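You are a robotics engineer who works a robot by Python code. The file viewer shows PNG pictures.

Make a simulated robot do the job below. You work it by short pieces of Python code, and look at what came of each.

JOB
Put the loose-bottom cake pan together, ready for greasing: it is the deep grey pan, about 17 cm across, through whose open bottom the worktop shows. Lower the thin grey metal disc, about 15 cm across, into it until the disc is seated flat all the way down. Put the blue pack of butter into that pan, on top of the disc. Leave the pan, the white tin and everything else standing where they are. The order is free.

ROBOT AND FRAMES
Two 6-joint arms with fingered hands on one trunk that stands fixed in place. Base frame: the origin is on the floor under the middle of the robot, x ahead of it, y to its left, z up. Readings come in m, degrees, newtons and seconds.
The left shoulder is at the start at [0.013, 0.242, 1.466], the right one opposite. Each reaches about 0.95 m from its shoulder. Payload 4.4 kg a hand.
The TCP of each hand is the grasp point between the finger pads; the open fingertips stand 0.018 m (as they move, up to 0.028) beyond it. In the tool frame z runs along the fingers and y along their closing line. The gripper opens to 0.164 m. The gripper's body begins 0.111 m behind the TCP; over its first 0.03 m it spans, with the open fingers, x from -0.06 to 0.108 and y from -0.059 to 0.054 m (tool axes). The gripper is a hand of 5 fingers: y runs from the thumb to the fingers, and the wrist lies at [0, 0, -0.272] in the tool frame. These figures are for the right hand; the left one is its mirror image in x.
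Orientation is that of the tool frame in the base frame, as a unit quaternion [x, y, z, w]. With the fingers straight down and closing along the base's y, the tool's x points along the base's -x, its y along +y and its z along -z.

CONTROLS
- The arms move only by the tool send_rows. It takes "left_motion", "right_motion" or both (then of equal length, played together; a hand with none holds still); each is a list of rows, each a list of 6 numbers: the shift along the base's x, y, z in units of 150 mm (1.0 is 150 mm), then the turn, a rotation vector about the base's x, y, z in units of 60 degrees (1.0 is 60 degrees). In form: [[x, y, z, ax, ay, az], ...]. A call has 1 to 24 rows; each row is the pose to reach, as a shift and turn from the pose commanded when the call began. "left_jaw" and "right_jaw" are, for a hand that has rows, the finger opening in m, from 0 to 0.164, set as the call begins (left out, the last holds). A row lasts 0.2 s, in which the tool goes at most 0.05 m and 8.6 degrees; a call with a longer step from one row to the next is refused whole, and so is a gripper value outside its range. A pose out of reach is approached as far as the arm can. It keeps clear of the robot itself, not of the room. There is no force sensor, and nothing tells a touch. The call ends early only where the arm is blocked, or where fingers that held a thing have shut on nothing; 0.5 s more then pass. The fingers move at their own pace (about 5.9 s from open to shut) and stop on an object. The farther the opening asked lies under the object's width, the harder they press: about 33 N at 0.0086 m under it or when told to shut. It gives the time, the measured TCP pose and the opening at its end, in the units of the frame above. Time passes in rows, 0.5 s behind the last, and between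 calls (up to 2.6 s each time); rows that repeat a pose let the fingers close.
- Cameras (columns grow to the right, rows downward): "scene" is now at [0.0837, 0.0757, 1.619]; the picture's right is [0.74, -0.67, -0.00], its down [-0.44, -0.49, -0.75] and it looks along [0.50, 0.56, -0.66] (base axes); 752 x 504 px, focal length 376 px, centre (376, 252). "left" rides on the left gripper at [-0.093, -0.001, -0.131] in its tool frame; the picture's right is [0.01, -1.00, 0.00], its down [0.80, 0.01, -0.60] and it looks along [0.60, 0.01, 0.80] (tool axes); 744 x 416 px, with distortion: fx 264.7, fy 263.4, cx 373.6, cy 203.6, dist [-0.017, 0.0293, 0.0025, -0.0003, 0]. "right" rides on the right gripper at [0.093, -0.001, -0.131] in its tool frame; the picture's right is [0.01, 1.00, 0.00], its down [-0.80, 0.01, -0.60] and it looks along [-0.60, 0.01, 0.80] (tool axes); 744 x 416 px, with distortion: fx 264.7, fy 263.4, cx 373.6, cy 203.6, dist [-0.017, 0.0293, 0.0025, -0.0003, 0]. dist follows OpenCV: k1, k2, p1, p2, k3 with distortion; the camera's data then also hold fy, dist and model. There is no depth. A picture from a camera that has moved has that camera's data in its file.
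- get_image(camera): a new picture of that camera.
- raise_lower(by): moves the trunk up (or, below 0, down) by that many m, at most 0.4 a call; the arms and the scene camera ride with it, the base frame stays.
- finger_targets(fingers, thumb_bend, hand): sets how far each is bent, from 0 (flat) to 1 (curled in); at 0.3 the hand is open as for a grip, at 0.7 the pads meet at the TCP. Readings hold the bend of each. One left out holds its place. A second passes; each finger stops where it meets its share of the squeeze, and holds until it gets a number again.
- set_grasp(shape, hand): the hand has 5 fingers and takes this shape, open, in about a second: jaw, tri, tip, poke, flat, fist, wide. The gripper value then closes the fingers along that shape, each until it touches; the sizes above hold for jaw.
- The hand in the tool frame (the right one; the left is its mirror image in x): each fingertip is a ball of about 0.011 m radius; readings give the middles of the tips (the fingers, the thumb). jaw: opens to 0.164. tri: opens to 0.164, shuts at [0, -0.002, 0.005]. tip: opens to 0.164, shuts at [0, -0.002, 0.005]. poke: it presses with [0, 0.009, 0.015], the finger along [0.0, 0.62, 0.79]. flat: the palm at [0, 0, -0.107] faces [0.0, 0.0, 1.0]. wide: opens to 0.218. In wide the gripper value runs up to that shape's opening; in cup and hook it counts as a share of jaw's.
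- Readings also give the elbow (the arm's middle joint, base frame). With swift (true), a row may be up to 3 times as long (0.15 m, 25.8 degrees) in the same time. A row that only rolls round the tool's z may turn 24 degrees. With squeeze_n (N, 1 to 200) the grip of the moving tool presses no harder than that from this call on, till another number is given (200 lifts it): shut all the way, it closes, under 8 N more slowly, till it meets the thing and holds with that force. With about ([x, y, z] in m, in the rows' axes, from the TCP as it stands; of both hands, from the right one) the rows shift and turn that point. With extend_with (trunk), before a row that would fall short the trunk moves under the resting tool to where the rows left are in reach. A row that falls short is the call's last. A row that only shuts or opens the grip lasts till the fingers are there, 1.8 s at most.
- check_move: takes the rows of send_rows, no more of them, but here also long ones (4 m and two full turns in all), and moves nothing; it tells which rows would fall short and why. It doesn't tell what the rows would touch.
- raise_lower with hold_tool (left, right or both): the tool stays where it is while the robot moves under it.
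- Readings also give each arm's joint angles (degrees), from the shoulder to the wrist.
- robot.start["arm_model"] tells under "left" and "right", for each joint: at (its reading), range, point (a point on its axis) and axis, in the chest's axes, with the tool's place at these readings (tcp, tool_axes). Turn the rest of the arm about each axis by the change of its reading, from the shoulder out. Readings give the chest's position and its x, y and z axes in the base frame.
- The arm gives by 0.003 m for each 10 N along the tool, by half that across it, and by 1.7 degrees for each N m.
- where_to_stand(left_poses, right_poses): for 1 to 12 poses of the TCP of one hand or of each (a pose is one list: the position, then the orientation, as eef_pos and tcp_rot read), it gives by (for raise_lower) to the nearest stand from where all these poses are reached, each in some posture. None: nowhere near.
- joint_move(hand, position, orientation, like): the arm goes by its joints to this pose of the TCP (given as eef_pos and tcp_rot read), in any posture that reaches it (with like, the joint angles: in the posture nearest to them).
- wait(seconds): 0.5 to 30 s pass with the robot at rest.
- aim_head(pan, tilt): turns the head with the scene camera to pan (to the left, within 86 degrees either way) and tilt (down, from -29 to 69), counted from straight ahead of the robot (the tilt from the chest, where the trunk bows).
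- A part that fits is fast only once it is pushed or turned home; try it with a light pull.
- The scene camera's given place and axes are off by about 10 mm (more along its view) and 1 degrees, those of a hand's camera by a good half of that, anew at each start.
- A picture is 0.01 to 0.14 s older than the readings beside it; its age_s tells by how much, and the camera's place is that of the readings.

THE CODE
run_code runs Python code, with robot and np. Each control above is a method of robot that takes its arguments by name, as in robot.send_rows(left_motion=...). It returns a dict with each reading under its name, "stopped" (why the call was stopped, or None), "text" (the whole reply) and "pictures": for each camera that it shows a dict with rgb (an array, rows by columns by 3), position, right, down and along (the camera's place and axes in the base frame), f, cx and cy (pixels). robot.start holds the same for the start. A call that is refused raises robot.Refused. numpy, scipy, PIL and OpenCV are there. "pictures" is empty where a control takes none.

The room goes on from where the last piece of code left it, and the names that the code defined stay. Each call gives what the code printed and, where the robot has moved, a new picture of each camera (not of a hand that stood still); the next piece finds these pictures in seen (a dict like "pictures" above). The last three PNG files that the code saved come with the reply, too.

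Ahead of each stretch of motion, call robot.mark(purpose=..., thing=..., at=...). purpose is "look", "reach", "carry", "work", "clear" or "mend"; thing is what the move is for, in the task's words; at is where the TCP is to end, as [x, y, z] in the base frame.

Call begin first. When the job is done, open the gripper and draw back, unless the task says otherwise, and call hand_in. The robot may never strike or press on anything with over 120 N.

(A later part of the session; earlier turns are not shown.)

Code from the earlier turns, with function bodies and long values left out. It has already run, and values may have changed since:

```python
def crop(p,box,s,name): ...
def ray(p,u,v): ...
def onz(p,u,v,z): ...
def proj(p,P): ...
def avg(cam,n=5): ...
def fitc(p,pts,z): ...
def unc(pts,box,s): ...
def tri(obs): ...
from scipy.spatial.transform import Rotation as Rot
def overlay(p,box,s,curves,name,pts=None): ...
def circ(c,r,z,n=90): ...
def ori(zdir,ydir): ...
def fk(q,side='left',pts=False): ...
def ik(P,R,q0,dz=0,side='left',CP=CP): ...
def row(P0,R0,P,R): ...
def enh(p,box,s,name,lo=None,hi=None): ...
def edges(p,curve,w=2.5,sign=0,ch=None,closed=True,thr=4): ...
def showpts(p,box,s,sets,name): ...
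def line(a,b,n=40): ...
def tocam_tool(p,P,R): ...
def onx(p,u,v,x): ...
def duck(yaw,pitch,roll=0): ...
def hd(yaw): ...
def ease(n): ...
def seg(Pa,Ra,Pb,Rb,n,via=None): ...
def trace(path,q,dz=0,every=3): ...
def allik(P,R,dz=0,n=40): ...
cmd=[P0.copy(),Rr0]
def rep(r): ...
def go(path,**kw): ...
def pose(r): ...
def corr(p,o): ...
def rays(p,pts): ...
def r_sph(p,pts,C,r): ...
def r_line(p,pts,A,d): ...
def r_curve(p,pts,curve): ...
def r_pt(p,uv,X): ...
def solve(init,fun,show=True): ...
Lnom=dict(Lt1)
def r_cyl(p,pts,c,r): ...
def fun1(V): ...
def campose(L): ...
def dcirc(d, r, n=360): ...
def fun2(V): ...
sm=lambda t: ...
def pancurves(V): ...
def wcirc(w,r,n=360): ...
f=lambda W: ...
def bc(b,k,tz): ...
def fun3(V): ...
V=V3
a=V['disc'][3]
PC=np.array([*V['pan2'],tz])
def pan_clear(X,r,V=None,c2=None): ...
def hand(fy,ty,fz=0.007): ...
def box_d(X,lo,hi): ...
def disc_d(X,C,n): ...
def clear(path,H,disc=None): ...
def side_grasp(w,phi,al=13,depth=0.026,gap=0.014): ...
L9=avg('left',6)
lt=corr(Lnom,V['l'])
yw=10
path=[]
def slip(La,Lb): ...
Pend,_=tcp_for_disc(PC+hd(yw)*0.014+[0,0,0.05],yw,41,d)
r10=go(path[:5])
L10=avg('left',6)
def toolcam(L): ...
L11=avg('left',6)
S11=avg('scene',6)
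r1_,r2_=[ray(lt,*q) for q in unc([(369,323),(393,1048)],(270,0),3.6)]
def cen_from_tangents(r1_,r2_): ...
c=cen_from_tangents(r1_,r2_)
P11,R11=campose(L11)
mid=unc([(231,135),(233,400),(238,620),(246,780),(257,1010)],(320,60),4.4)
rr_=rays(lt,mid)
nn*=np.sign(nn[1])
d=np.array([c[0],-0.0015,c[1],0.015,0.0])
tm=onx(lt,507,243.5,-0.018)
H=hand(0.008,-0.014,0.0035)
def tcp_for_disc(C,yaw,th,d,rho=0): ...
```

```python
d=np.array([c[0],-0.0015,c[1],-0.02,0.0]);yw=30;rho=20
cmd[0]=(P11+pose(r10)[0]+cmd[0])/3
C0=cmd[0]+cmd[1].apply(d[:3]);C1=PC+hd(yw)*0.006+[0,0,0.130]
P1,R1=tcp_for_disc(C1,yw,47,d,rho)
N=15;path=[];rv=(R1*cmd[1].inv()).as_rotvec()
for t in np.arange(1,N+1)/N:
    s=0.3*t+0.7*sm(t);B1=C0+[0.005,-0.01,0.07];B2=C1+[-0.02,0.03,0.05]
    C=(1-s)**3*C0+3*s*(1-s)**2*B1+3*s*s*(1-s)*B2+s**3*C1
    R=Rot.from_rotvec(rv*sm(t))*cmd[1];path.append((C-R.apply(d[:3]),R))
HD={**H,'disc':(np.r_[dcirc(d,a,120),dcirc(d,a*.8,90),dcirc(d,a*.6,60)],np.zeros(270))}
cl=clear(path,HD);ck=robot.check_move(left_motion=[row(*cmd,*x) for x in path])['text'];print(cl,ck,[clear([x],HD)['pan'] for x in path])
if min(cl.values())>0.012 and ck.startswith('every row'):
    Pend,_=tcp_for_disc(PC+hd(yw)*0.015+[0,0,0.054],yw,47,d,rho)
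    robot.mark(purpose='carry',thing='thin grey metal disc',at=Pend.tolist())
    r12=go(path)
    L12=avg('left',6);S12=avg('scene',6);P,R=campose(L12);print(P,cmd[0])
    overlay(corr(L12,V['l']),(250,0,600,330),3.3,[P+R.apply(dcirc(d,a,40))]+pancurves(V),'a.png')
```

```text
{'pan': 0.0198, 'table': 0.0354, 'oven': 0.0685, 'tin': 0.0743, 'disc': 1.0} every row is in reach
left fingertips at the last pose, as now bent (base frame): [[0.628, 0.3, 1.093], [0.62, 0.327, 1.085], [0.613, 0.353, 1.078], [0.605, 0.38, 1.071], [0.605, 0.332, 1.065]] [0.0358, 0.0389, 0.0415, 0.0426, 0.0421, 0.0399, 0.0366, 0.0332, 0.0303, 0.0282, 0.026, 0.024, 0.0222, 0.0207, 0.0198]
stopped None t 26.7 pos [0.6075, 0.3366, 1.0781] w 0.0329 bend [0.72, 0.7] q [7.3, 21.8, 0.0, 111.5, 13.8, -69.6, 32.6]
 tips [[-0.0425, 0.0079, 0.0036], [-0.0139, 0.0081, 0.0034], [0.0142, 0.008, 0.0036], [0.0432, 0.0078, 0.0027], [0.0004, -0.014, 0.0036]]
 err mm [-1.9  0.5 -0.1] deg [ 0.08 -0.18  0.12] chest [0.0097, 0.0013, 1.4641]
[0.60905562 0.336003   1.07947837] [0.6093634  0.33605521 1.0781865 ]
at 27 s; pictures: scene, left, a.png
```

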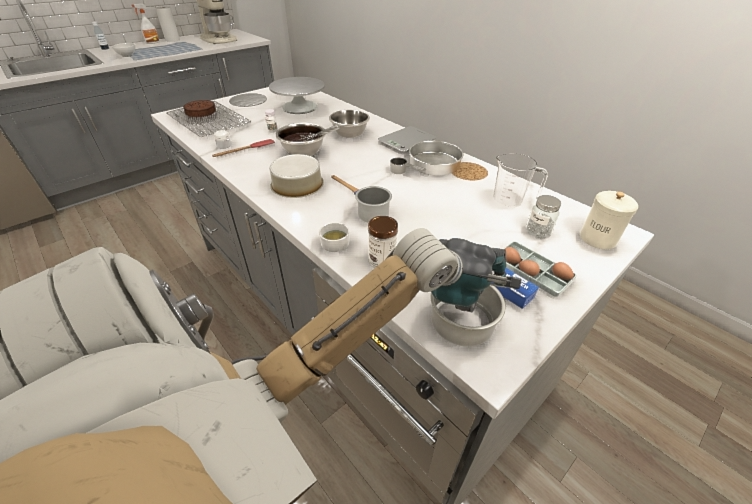

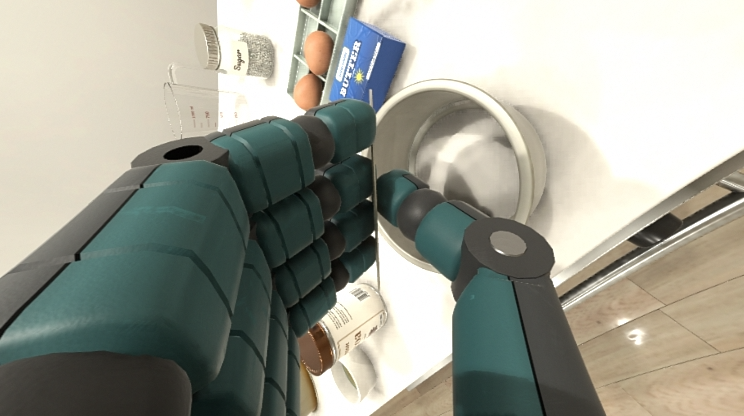

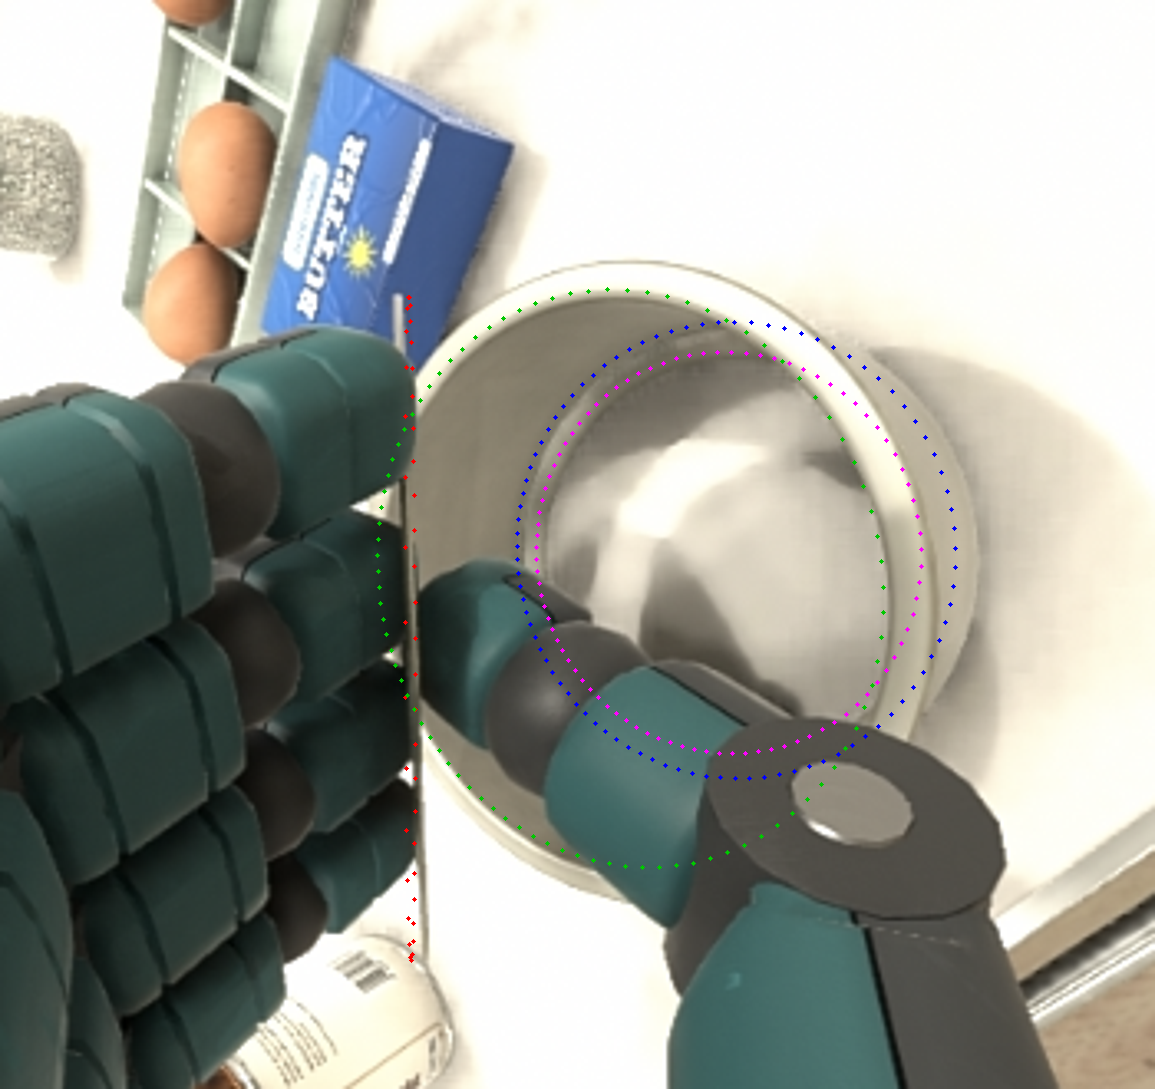

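```python
l12=corr(L12,V['l']);Z=(250,0)
enh(L12,(360,65,560,285),5,'a.png',90,255)
crop(L12,(280,0,430,125),8,'b.png')
mid=unc([(397,297),(404,500),(411,620),(419,780),(427,950)],Z,3.3)
rr_=rays(lt,mid);nn=np.linalg.svd(rr_)[2][-1];nn*=np.sign(nn[1])
c=cen_from_tangents(*[ray(lt,*q) for q in unc([(397,294),(427,961)],Z,3.3)])
yc=lt['position'][1]-(nn[0]*(c[0]-lt['position'][0])+nn[2]*(c[1]-lt['position'][2]))/nn[1]
d=np.array([c[0],yc,c[1],-nn[2],-nn[0]]);print(d,nn,Rot.from_euler('xz',[-d[3],d[4]]).apply([0,1,0]))
```

```text
[ 0.02693634 -0.00142989  0.04738817  0.01650102 -0.02745392] [ 0.02745392  0.99948687 -0.01650102] [ 0.02744674  0.99948708 -0.01650027]
at 27 s; pictures: a.png, b.png
```

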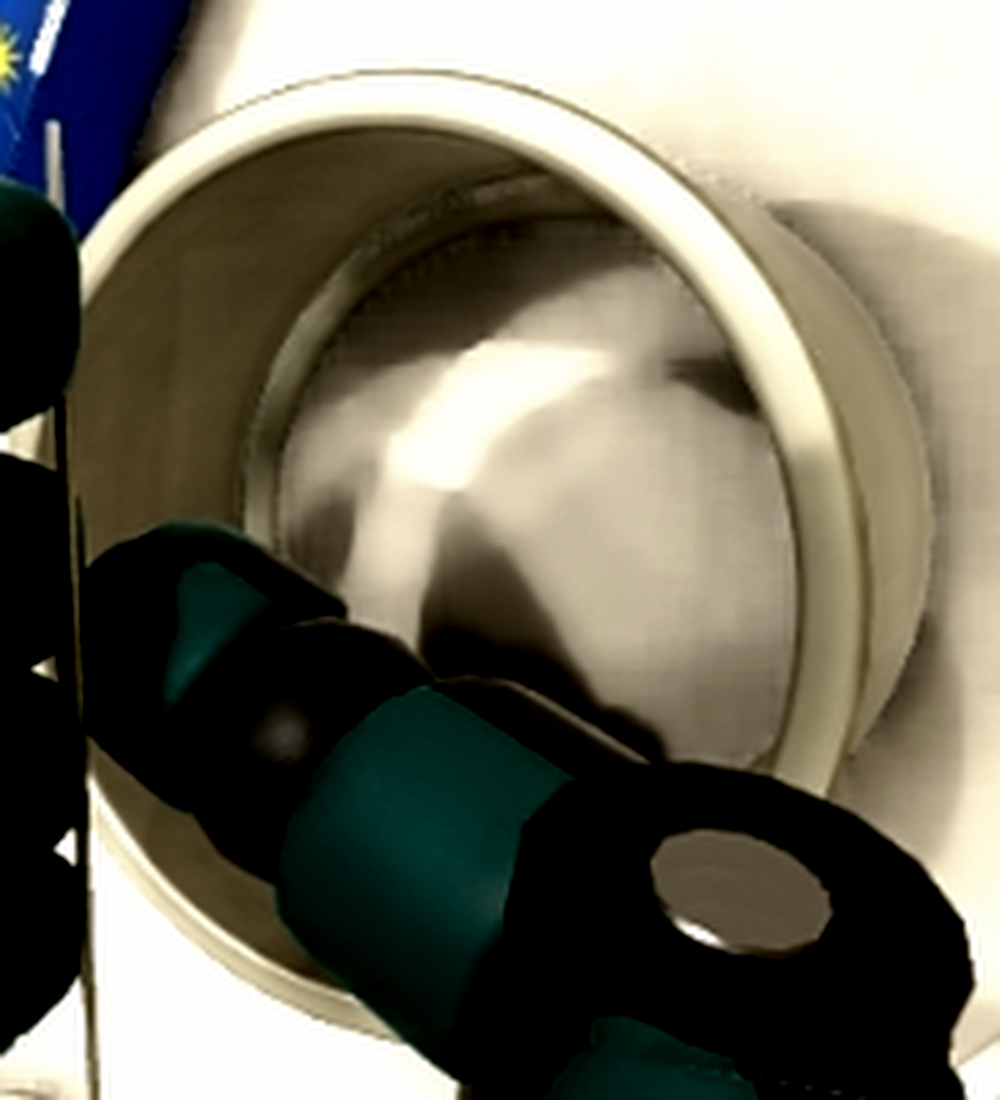

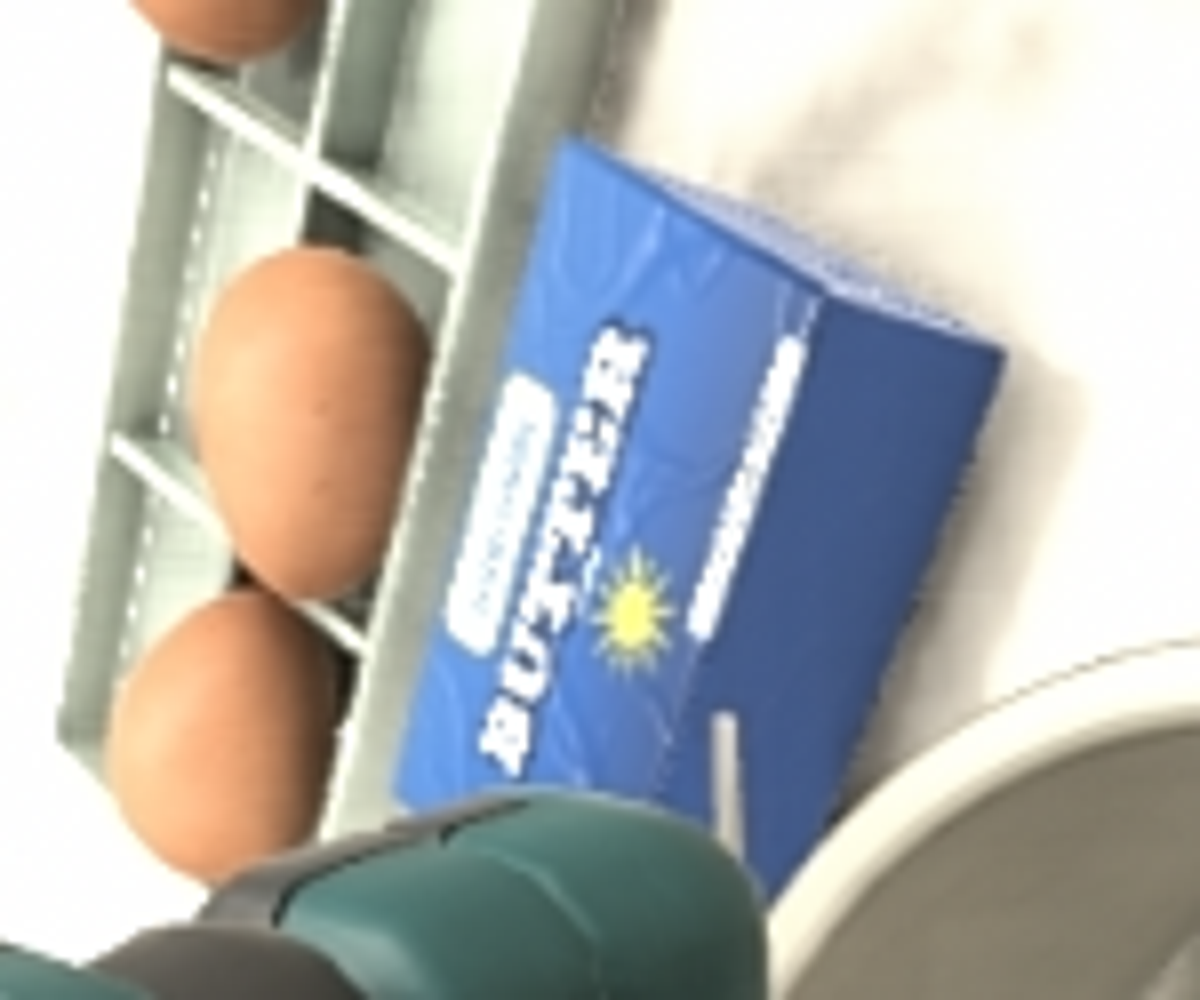

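```python
Z=(360,65)
rim12=unc([(85,305),(150,228),(230,168),(310,135),(390,126),(470,137),(560,176),(650,245),(720,330),(775,440),(799,560),(796,670),(778,755),(95,780),(140,848),(200,908),(270,957),(340,988)],Z,5)
rimo12=unc([(90,232),(160,158),(250,103),(340,73),(420,68),(520,86),(620,138),(710,215),(790,320),(845,450),(868,580),(860,710),(250,985),(370,1037)],Z,5)
wall12=unc([(243,515),(250,430),(280,340),(340,262),(410,208),(480,180),(540,170)],Z,5)
led12=unc([(277,530),(283,445),(315,360),(370,292),(440,243),(520,217),(600,214)],Z,5)
out12=unc([(790,230),(850,295),(900,375),(928,470),(928,570),(905,665),(870,735)],Z,5)
b12={(1,-1,1):(563,137),(-1,-1,1):(826,295),(-1,-1,0):(1008,350),(1,1,1):(392,797)}
def pan_res(l,c,z,V,S):
    p=V['pan'];return {'rim':r_curve(l,S[0],circ(c,p[3],z+p[2],720)),'rimo':r_curve(l,S[1],circ(c,V['ro'][0],z+p[2],720)),'wall':r_curve(l,S[2],circ(c,p[4],z+.0015,720))/.7,'led':r_curve(l,S[3],circ(c,p[5],z+.001,720))/.7,'out':r_curve(l,S[4],circ(c,V['ro'][1],z,720))}
S12p=(rim12,rimo12,wall12,led12,out12)
def fun4(V):
    o=fun3(V);l=corr(corr(L12,V['l']),V['l12']);o['p12']=V['l12']/[.001,.001,.001,.003,.003,.003]
    o.update({k+'12':v for k,v in pan_res(l,V['pan2'],V['tab'][2],V,S12p).items()})
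    o['b12']=np.concatenate([r_pt(l,unc([v],(280,0),8),bc(V['b'],k,V['tab'][2])) for k,v in b12.items()])/.7
    return o
V4=solve({**V,'l12':np.zeros(6)},fun4)
for VV in (V,V4):
    l=corr(L12,VV['l']);W=solve({'p':PC},lambda W:pan_res(l,W['p'],W['p'][2],VV,S12p))
```

```text
s [-0.0008 -0.0101 -0.0198 -0.0025  0.0067 -0.0077] +- [0.0031 0.0028 0.0042 0.0029 0.0033 0.003 ]
l [ 0.0004 -0.0033  0.0119 -0.0084  0.0021  0.0066] +- [0.0007 0.0008 0.0011 0.0033 0.0017 0.0022]
r [ 0.0003 -0.0001  0.0001  0.0009 -0.0005 -0.0001] +- [0.0033 0.0028 0.0049 0.0054 0.005  0.005 ]
tab [ 0.502   0.1678  0.9088 -0.0041] +- [0.002  0.0018 0.0021 0.0034]
dip [ 0.0481 -0.0175  0.0108] +- [0.0009 0.0011 0.0003]
tdip [-0.0489 -0.0177  0.0142] +- [0.0008 0.0012 0.0003]
rt [0.0116 0.0145] +- [0.0006 0.0006]
disc [0.631  0.6489 1.0404 0.0726] +- [0.0013 0.0017 0.0009 0.0005]
tin [0.6318 0.6528 0.0399] +- [0.0024 0.0029 0.0006]
up [0.683  1.1805 0.0955] +- [0.0033 0.007  0.0015]
pan [0.6305 0.3601 0.0736 0.0777 0.0745 0.0658] +- [0.0022 0.0013 0.0007 0.0005 0.0005 0.0005]
corner [0.4963 2.2329 0.9081] +- [0.0059 0.0206 0.0029]
spat [0.5359 1.5856 0.9137] +- [0.004  0.0129 0.0038]
brush [0.8081 1.1271 0.9112] +- [0.0053 0.0089 0.0034]
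whisk [0.9201 1.2251 1.0432] +- [0.0059 0.0089 0.0024]
dh [0.0022 0.0041 0.0605 0.3064 0.0038] +- [0.0009 0.0008 0.0022 0.0041 0.0075]
l5 [ 0.0015 -0.0003 -0.0002 -0.0007 -0.0069 -0.0008] +- [0.0013 0.0009 0.0008 0.0023 0.0029 0.0024]
s5 [ 0.     -0.0003  0.0002  0.0002 -0.0009  0.0006] +- [0.0009 0.001  0.001  0.0014 0.0015 0.0019]
pan2 [0.6297 0.36  ] +- [0.0016 0.0011]
ro [0.0859 0.0769] +- [0.0006 0.0006]
w [ 0.5625  0.4879  0.9477 -0.503  -0.2368] +- [0.0014 0.0016 0.0021 0.0065 0.0079]
b [ 0.8024  0.3305 -0.0116  0.0589  0.0991  0.038 ] +- [0.0026 0.0015 0.0101 0.0013 0.0013 0.0011]
fc [1.3555] +- [0.009]
l12 [ 0.0003 -0.0011  0.0003  0.0004 -0.004   0.0015] +- [0.0009 0.0012 0.0008 0.0025 0.0035 0.0028]
{'ps': 1.06, 'pl': 1.09, 'pr': 0.07, 'ta': 0.83, 'dip': 0.73, 'tdip': 0.53, 'tipf': 0.28, 'ttip': 0.57, 'rt': 0.3, 'discL': 0.98, 'discS': 0.42, 'tinL': 0.53, 'tinS': 0.54, 'tins': 0.43, 'upL': 0.41, 'upS': 0.23, 'corner': 0.49, 'spat': 0.12, 'brush': 0.35, 'whisk': 0.1, 'cz': 0.35, 'edgeL': 0.64, 'edgeS': 0.15, 'sideS': 0.21, 'sideR': 0.19, 'tipS': 0.76, 'rim': 0.56, 'wallb': 0.27, 'outb': 1.3, 'ledge': 0.25, 'dL2': 1.11, 'dL3': 0.33, 'dS3': 0.48, 'p5': 0.83, 'rimL': 0.59, 'rimoL': 0.92, 'wallL': 0.73, 'ledgeL': 0.49, 'outL': 0.45, 'rimS5': 0.47, 'wL': 0.3, 'wS': 0.53, 'wz': 0.13, 'bS': 1.94, 'bL': 0.53, 'bR': 0.12, 'sideL': 0.14, 'fc': 0.56, 'p12': 0.75, 'rim12': 0.37, 'rimo12': 0.6, 'wall12': 0.98, 'led12': 1.07, 'out12': 0.56, 'b12': 0.32}
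p [0.6287 0.3606 0.9085] +- [0.0003 0.0002 0.0006]
{'rim': 0.45, 'rimo': 0.7, 'wall': 1.16, 'led': 1.53, 'out': 0.69}
p [0.6283 0.3603 0.909 ] +- [0.0003 0.0002 0.0006]
{'rim': 0.41, 'rimo': 0.64, 'wall': 0.93, 'led': 1.29, 'out': 0.6}
at 27 s; pictures: none, as the robot has not moved
```

```python
V=V4;a=V['disc'][3];PC=W['p'].copy();tz=PC[2];lt=corr(Lnom,V['l']);Z=(250,0)
rr_=rays(lt,mid);nn=np.linalg.svd(rr_)[2][-1];nn*=np.sign(nn[1])
c=cen_from_tangents(*[ray(lt,*q) for q in unc([(397,294),(427,961)],Z,3.3)])
yc=lt['position'][1]-(nn[0]*(c[0]-lt['position'][0])+nn[2]*(c[1]-lt['position'][2]))/nn[1]
d=np.array([c[0],yc,c[1],-nn[2],-nn[0]]);print(d)
cmd[0],cmd[1]=campose(L12)
th=46.3;C0=cmd[0]+cmd[1].apply(d[:3]);Cm=PC+hd(yw)*0.008;C1=PC+hd(yw)*0.0162+[0,0,0.0022+a*np.sin(np.radians(th))]
P1,R1=tcp_for_disc(C1,yw,th,d,18);rv=(R1*cmd[1].inv()).as_rotvec();N=14;path=[]
for t in np.arange(1,N+1)/N:
    s=0.35*t+0.65*sm(t)
    C=C0+(Cm-C0)*sm(t/0.35)+(C1-Cm)*sm((t-0.5)/0.42);C[2]=C0[2]+(C1[2]-C0[2])*s
    R=Rot.from_rotvec(rv*sm(t/0.5))*cmd[1];path.append((C-R.apply(d[:3]),R))
DD={'disc':(dcirc(d,a),np.zeros(360))}
print([clear([x],DD)['pan'] for x in path],clear(path,H),clear(path,DD))
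ck=robot.check_move(left_motion=[row(*cmd,*x) for x in path])['text'];print(ck)
if ck.startswith('every row') and clear(path,H)['pan']>0.001:
    robot.mark(purpose='carry',thing='thin grey metal disc',at=P1.tolist())
    r13=go(path)
    L13=avg('left',6);S13=avg('scene',6);P,R=campose(L13);print(P,cmd[0])
    def pancurves(V):
        c=V['pan'];return [circ(PC,c[3],tz+c[2]),circ(PC,c[4],tz+.0015),circ(PC,c[5],tz+.001)]
    overlay(corr(L13,V['l']),(230,0,600,380),3,[P+R.apply(dcirc(d,a,40))]+pancurves(V),'a.png')
```

```text
[ 0.02682376 -0.0015485   0.04714762  0.01681271 -0.02613815]
[0.0168, 0.0149, 0.0128, 0.0108, 0.0087, 0.0068, 0.0055, 0.0045, 0.0038, 0.0028, 0.0018, 0.0009, 0.0005, 0.0003] {'pan': 0.0026, 'table': 0.0668, 'oven': 0.1014, 'tin': 0.2035, 'disc': 1.0} {'pan': 0.0003, 'table': 0.0022, 'oven': 0.0694, 'tin': 0.1758, 'disc': 1.0}
every row is in reach
left fingertips at the last pose, as now bent (base frame): [[0.637, 0.305, 1.014], [0.629, 0.332, 1.008], [0.621, 0.358, 1.003], [0.613, 0.385, 0.996], [0.611, 0.337, 0.99]]
stopped None t 30.0 pos [0.6184, 0.342, 1.0048] w 0.0329 bend [0.72, 0.7] q [7.2, 17.7, 0.0, 100.4, 10.8, -61.7, 27.6]
 tips [[-0.0425, 0.0079, 0.0036], [-0.0139, 0.0081, 0.0034], [0.0142, 0.008, 0.0036], [0.0432, 0.0078, 0.0027], [0.0004, -0.014, 0.0036]]
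 err mm [1.4 0.9 1.5] deg [-0.43  0.32 -0.  ] chest [0.0091, 0.0008, 1.4644]
[0.61939823 0.34203105 1.00530612] [0.61702663 0.34112696 1.00328507]
at 30 s; pictures: scene, left, a.png
```

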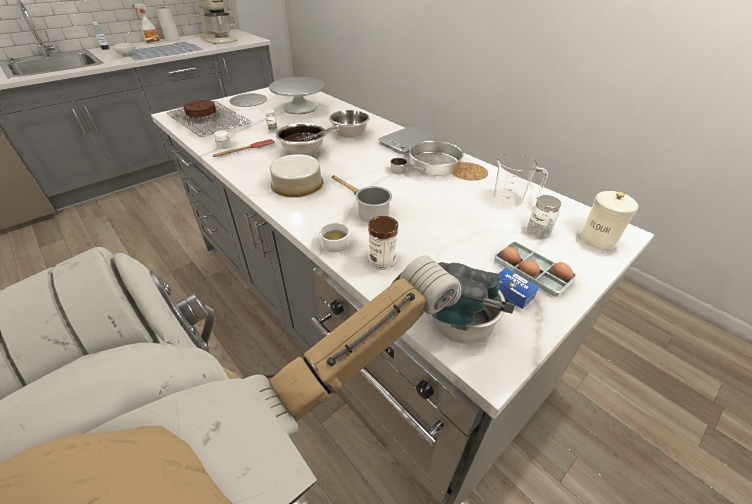

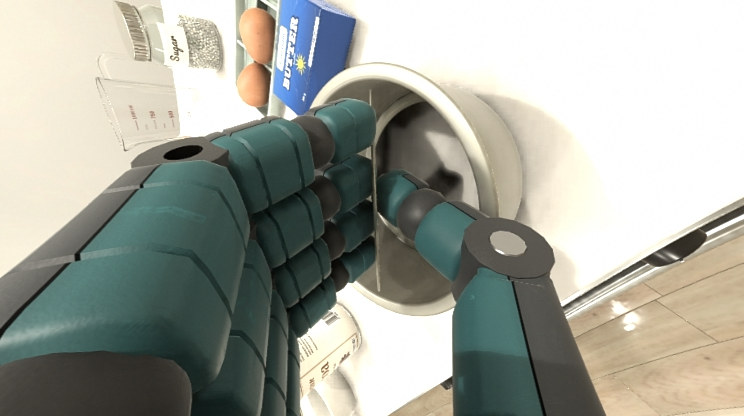

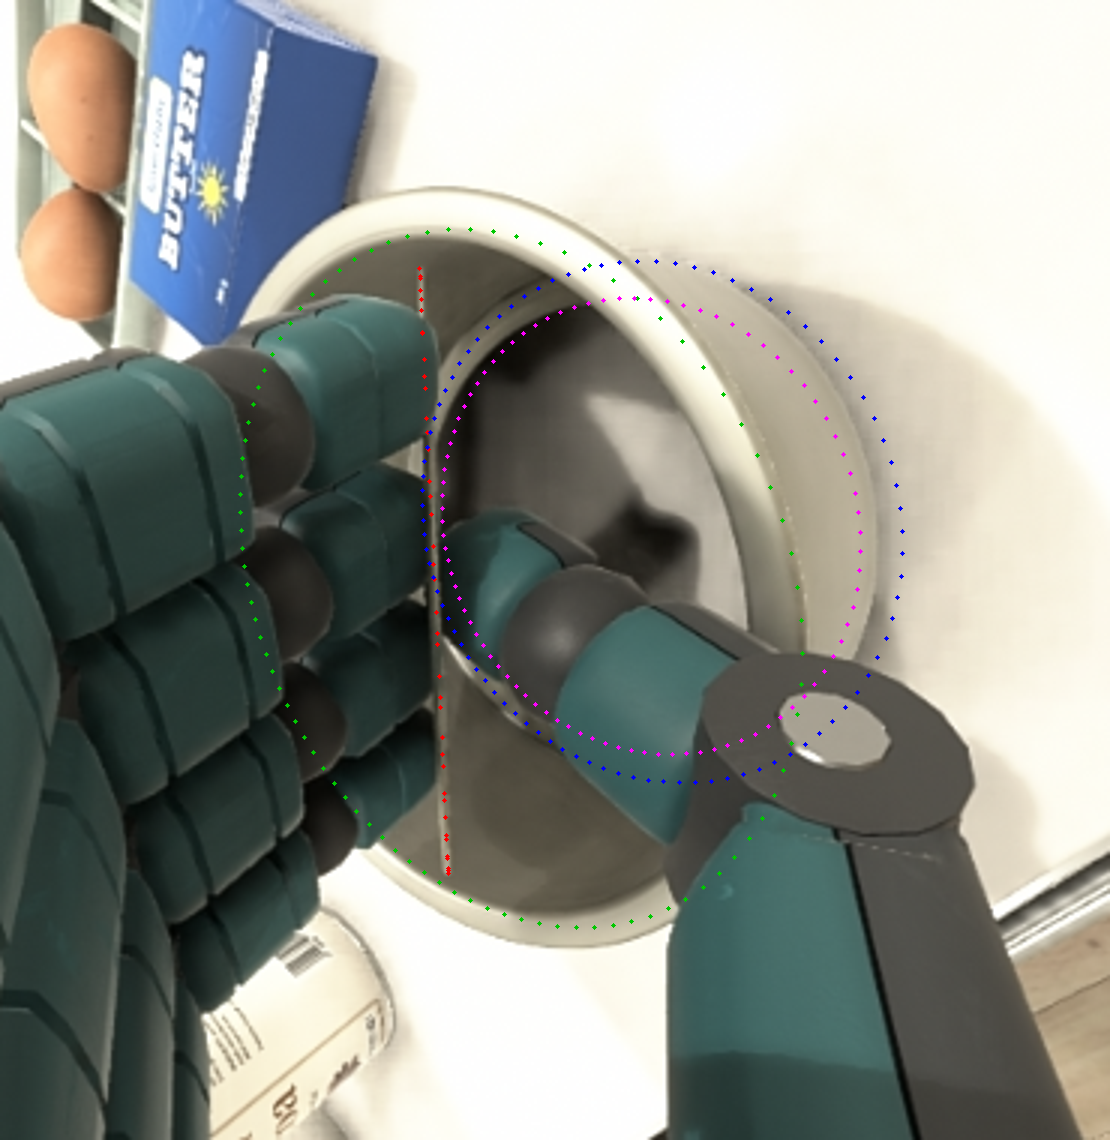

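```python
enh(L13,(295,50,535,330),4,'a.png',40,255)
crop(S13,(405,245,545,355),8,'b.png')
```

```text
at 30 s; pictures: a.png, b.png
```

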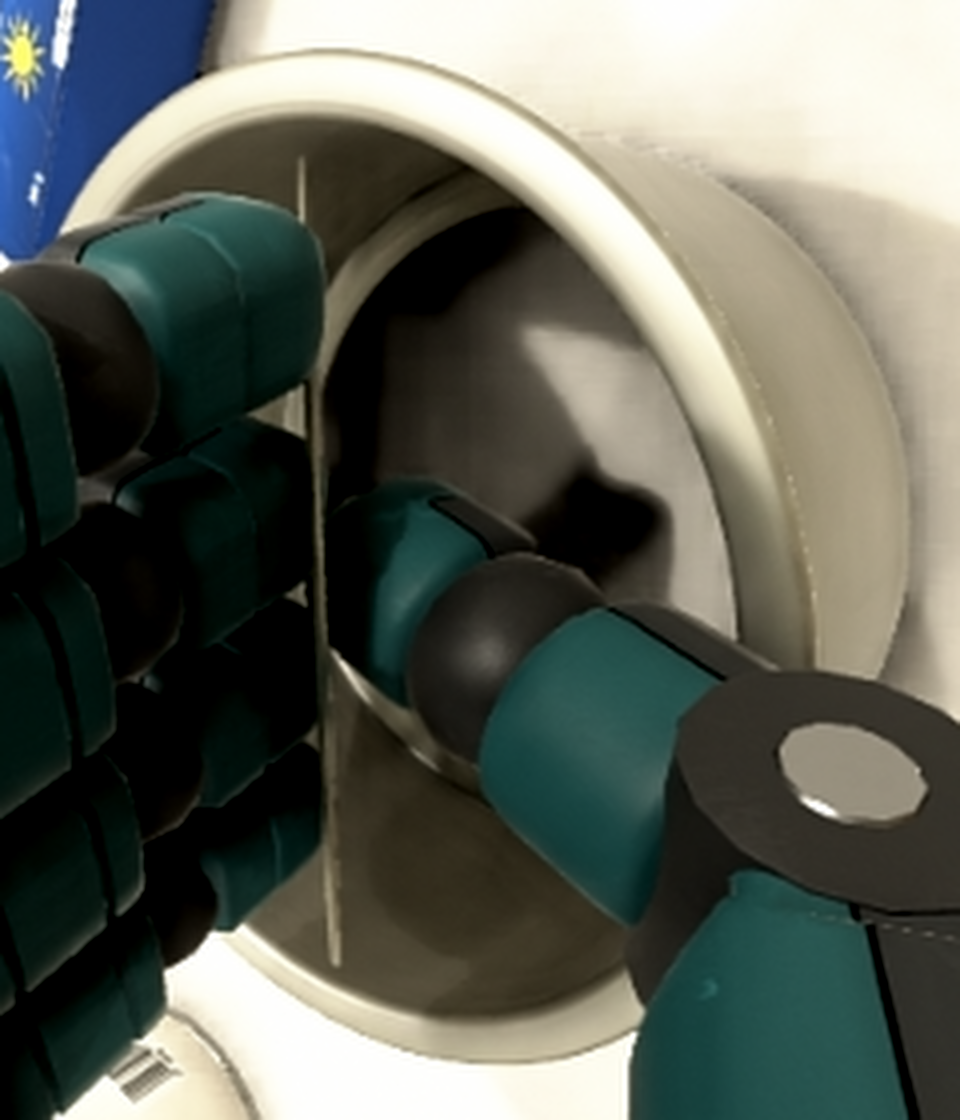

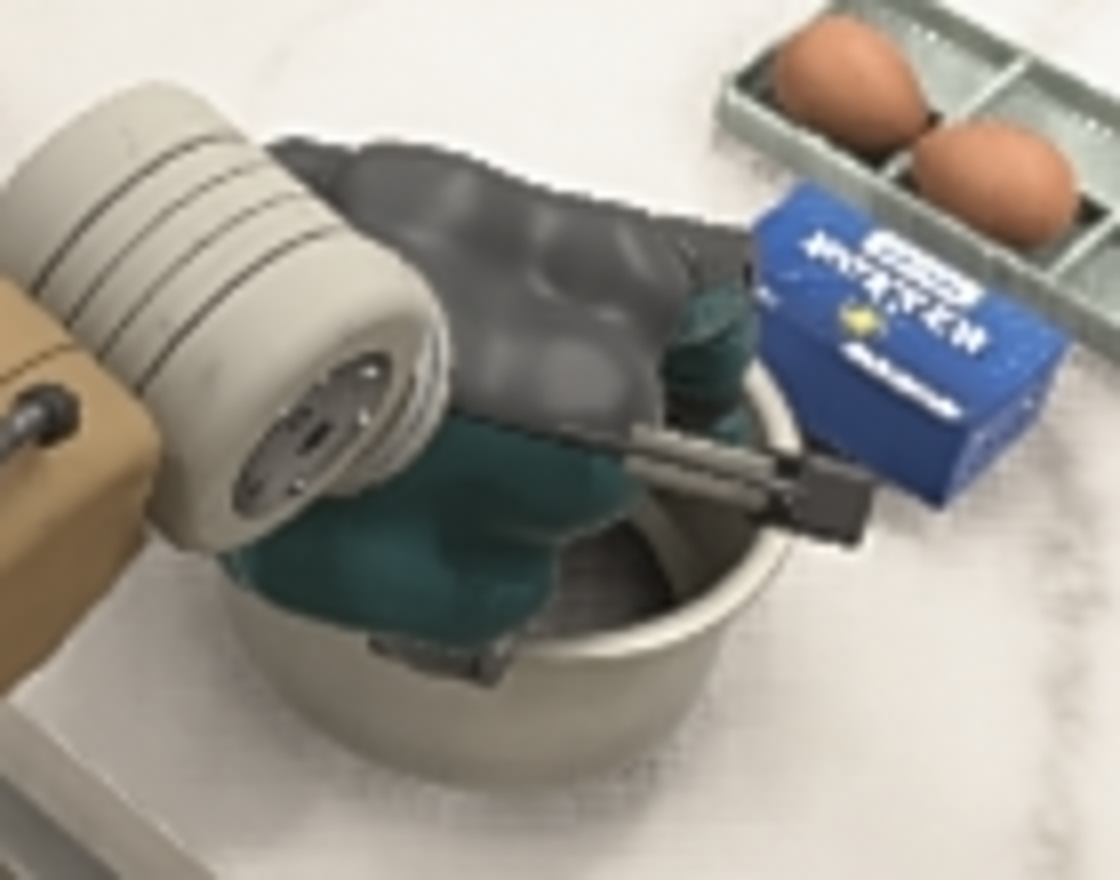

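```python
Z=(295,50)
rim13=unc([(130,205),(180,155),(240,124),(310,115),(390,131),(470,167),(550,228),(620,308),(680,405),(720,510),(738,620),(250,925),(320,972),(400,1005),(490,1018),(570,1003),(625,975)],Z,4)
rimo13=unc([(70,218),(120,140),(200,78),(280,51),(360,48),(450,70),(540,118),(630,195),(710,305),(775,430),(812,560),(818,650),(230,945),(310,1008),(400,1048),(500,1064),(600,1047)],Z,4)
wall13=unc([(335,268),(390,217),(450,178),(345,690),(410,752),(470,790)],Z,4)
led13=unc([(335,360),(365,300),(410,252),(460,220),(515,206),(340,655),(400,705)],Z,4)
out13=unc([(720,185),(790,240),(850,320),(893,420),(908,520),(902,620)],Z,4)
outS13=unc([(250,650),(300,710),(380,762),(470,788),(560,785),(630,750),(690,690)],(405,245),8)
rimS13=unc([(530,642),(600,634),(660,612),(715,578),(755,528),(775,445),(748,390)],(405,245),8)
def pc3(q,r,z,n=720): return q[:3]+Rot.from_rotvec([q[3],q[4],0]).apply(circ((0,0),r,z,n))
def pan_res5(l,q,S):
    p=V['pan'];return {'rim':r_curve(l,S[0],pc3(q,p[3],p[2])),'rimo':r_curve(l,S[1],pc3(q,V['ro'][0],p[2])),'wall':r_curve(l,S[2],pc3(q,p[4],.0015)),'led':r_curve(l,S[3],pc3(q,p[5],.001)),'out':r_curve(l,S[4],pc3(q,V['ro'][1],0))}
l13=corr(L13,V['l']);s13=corr(S13,V['s'])
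Q=solve({'q':[*PC,0,0]},lambda W:pan_res5(l13,W['q'],(rim13,rimo13,wall13,led13,out13)))['q']
Q0=solve({'q':[*PC,0,0]},lambda W:pan_res5(corr(L12,V['l']),W['q'],S12p))['q']
solve({'q':PC[:2]},lambda W:{'r':r_curve(s13,rimS13,circ(W['q'],V['pan'][3],tz+V['pan'][2],360)),'o':r_curve(s13,outS13,circ(W['q'],.075,tz,360))})
P,R=campose(L13);X=P+R.apply(dcirc(d,a));Xp=Rot.from_rotvec([Q[3],Q[4],0]).inv().apply(X-Q[:3]);k=Xp[:,2].argmin();rr=np.hypot(*Xp[:,:2].T)
print('low',Xp[k],rr[k],'centre',Xp.mean(0),'radii',rr[::15].round(4),Xp[::15,2].round(3))
overlay(l13,(260,0,400,130),6,[np.array([bc(V['b'],(i,j,k),V['tab'][2]) for i in(-1,1) for j in(-1,1) for k in(0,1)])],'a.png')
```

```text
q [ 6.347e-01  3.647e-01  9.094e-01  2.600e-03 -7.000e-04] +- [0.0003 0.0003 0.0003 0.0037 0.0054]
{'rim': 1.2, 'rimo': 0.84, 'wall': 1.02, 'led': 1.85, 'out': 0.7}
q [ 6.279e-01  3.597e-01  9.094e-01 -1.040e-02  1.000e-04] +- [0.0004 0.0004 0.0006 0.0049 0.0048]
{'rim': 0.36, 'rimo': 0.48, 'wall': 0.48, 'led': 0.68, 'out': 0.64}
q [0.6358 0.3642] +- [0.0013 0.001 ]
{'r': 0.6, 'o': 0.52}
low [0.05300881 0.02926316 0.00323267] 0.06054970258381123 centre [0.009794   0.00457083 0.05613792] radii [0.0627 0.0607 0.0611 0.0636 0.0673 0.0708 0.0729 0.0728 0.0702 0.065
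 0.0578 0.0497 0.0425 0.0391 0.0411 0.0476 0.0559 0.0638 0.0701 0.0739
 0.0751 0.0738 0.0706 0.0665] [0.006 0.003 0.004 0.009 0.017 0.027 0.039 0.053 0.067 0.08  0.091 0.1
 0.106 0.109 0.108 0.103 0.096 0.085 0.073 0.059 0.045 0.032 0.021 0.012]
at 30 s; pictures: a.png
```

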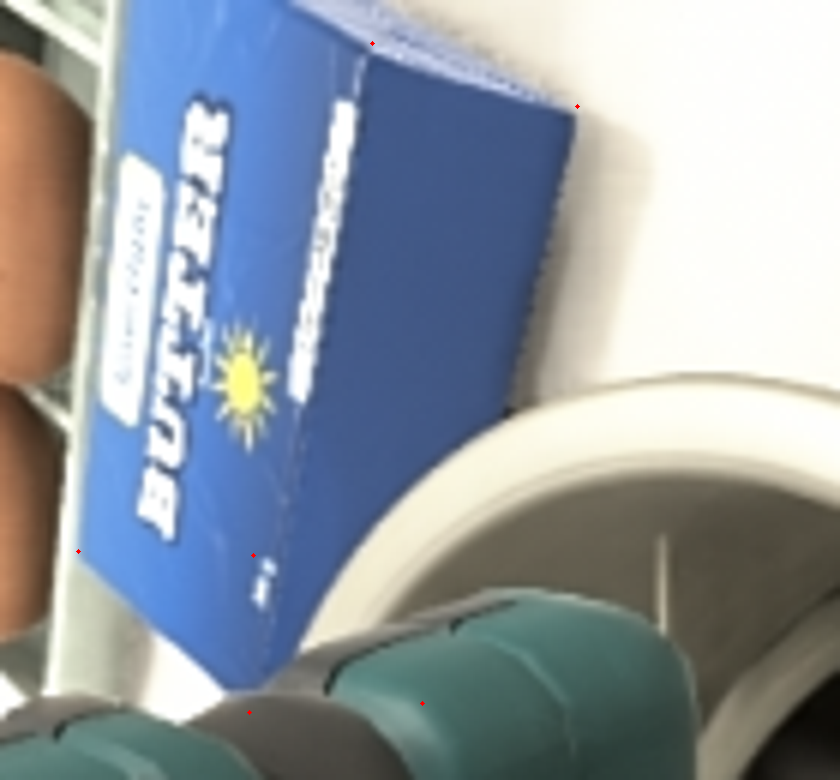

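```python
PC=np.array([Q[0],Q[1],0.909]);cmd[0],cmd[1]=campose(L13)
Pa,Ra=cmd[0].copy(),cmd[1]
offs=[(0.008,0.003),(0.022,0.007),(0.038,0.013),(0.050,0.022),(0.057,0.036),(0.058,0.052),(0.055,0.066),(0.052,0.074)]
Rb=duck(5,58);rv=(Rb*Ra.inv()).as_rotvec();print(np.degrees(np.linalg.norm(rv)))
path=[(Pa-hd(yw)*b_+[0,0,u_],Rot.from_rotvec(rv*s)*Ra) for (b_,u_),s in zip(offs,ease(8))]
cl=[clear([x],H)['pan'] for x in [(Pa,Ra)]+path];print(cl)
ck=robot.check_move(left_motion=[row(*cmd,*x) for x in path])['text'];print(ck)
if ck.startswith('every row') and min(cl[1:])>0.003:
    robot.mark(purpose='clear',thing='thin grey metal disc',at=path[-1][0].tolist())
    r14=rep(robot.finger_targets(fingers=0.65,hand='left'))
    L14=avg('left',2);crop(L14,(280,40,540,340),3,'a.png')
    r15=go(path)
    L15=avg('left',6);S15=avg('scene',6);crop(L15,(230,0,530,260),4,'b.png')
```

```text
21.217523691057938
[0.0038, 0.0057, 0.0069, 0.0086, 0.0162, 0.0308, 0.0471, 0.061, 0.0691]
every row is in reach
left fingertips at the last pose, as now bent (base frame): [[0.585, 0.274, 1.078], [0.582, 0.303, 1.078], [0.58, 0.331, 1.078], [0.577, 0.36, 1.078], [0.563, 0.315, 1.065]]
stopped None t 31.1 pos [0.6182, 0.3418, 1.0044] w 0.0395 bend [0.66, 0.7] q [7.2, 17.8, 0.0, 100.2, 11.0, -61.7, 27.6]
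 tips [[-0.0425, 0.0203, 0.0054], [-0.0138, 0.021, 0.0049], [0.0142, 0.0191, 0.004], [0.0427, 0.02, 0.0051], [0.0001, -0.0129, 0.0045]]
 err mm [-1.2 -0.2 -0.9] deg [-0.1   0.38  0.03] chest [0.0089, 0.0004, 1.4644]
stopped None t 33.1 pos [0.5713, 0.3179, 1.076] w 0.0409 bend [0.65, 0.7] q [13.6, 19.8, 0.0, 113.1, 14.0, -93.1, 15.3]
 tips [[-0.0426, 0.022, 0.0066], [-0.014, 0.0218, 0.0067], [0.0145, 0.0222, 0.0063], [0.0429, 0.0228, 0.0062], [0.0002, -0.0139, 0.0049]]
 err mm [-3.1  1.9 -3.3] deg [ 0.06 -0.38  0.15] chest [0.0102, 0.001, 1.4638]
at 33 s; pictures: scene, left, a.png, b.png
```

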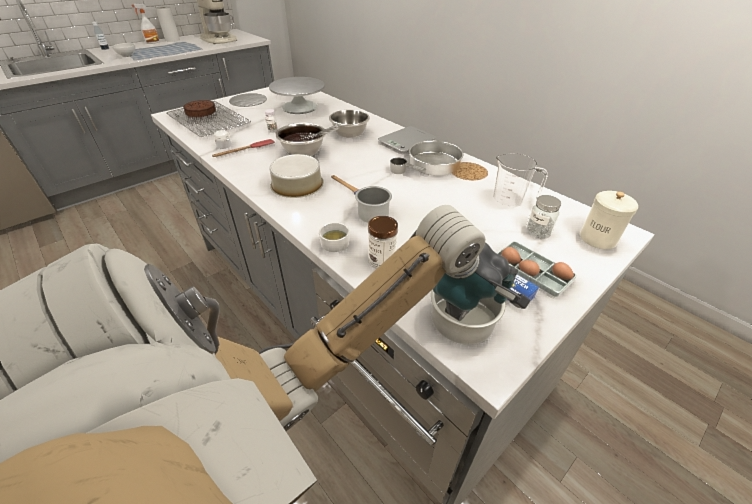

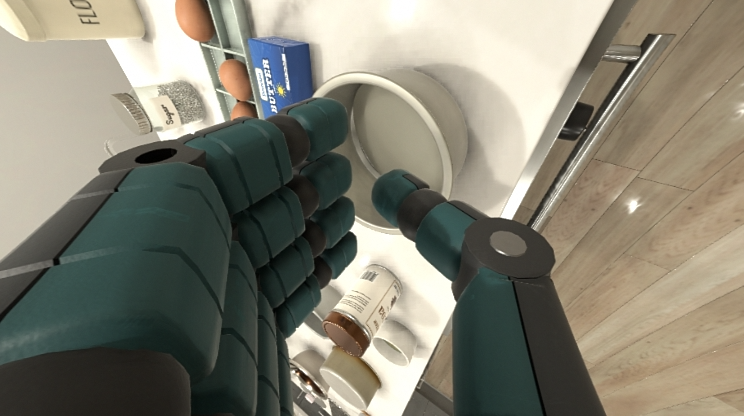

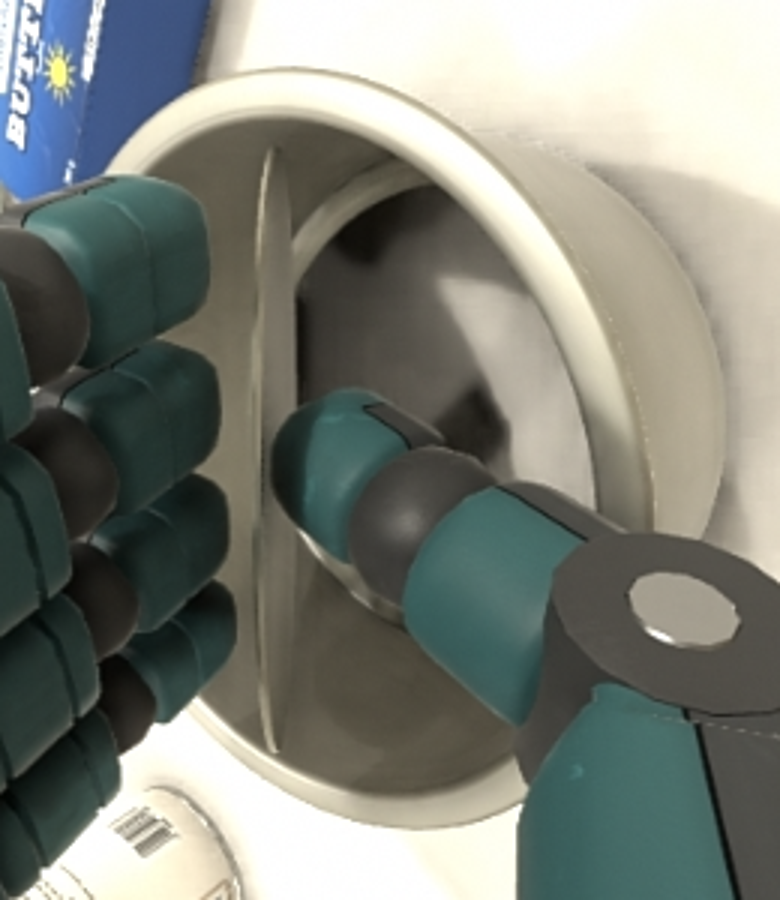

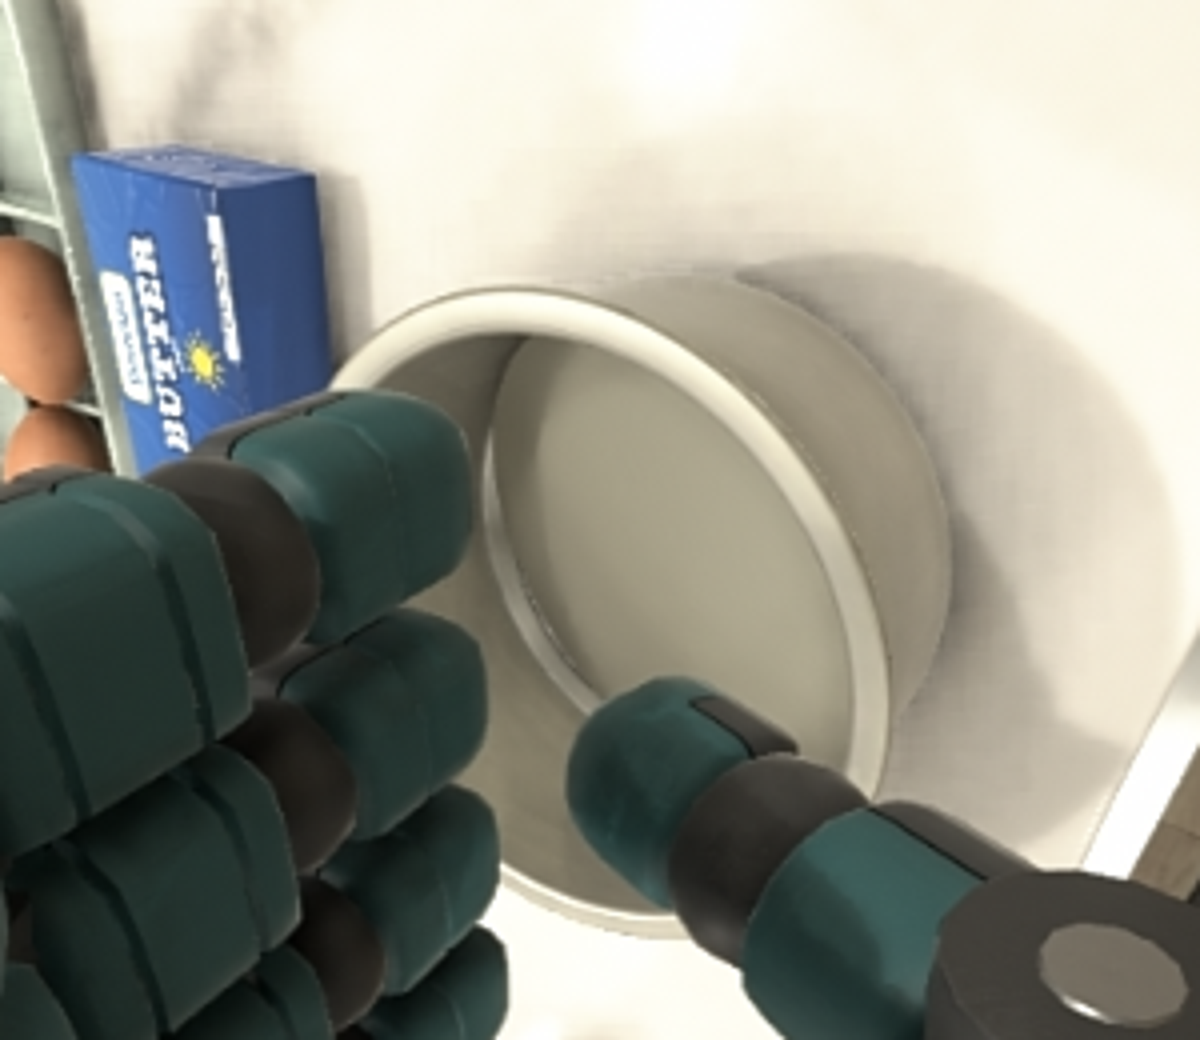

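```python
L15=avg('left',8);S15=avg('scene',8)
enh(L15,(305,55,480,245),6,'a.png',90,240)
enh(L15,(340,75,420,195),9,'c.png',90,220)
enh(S15,(425,275,520,352),12,'b.png',20,220)
```

```text
at 33 s; pictures: a.png, c.png, b.png
```

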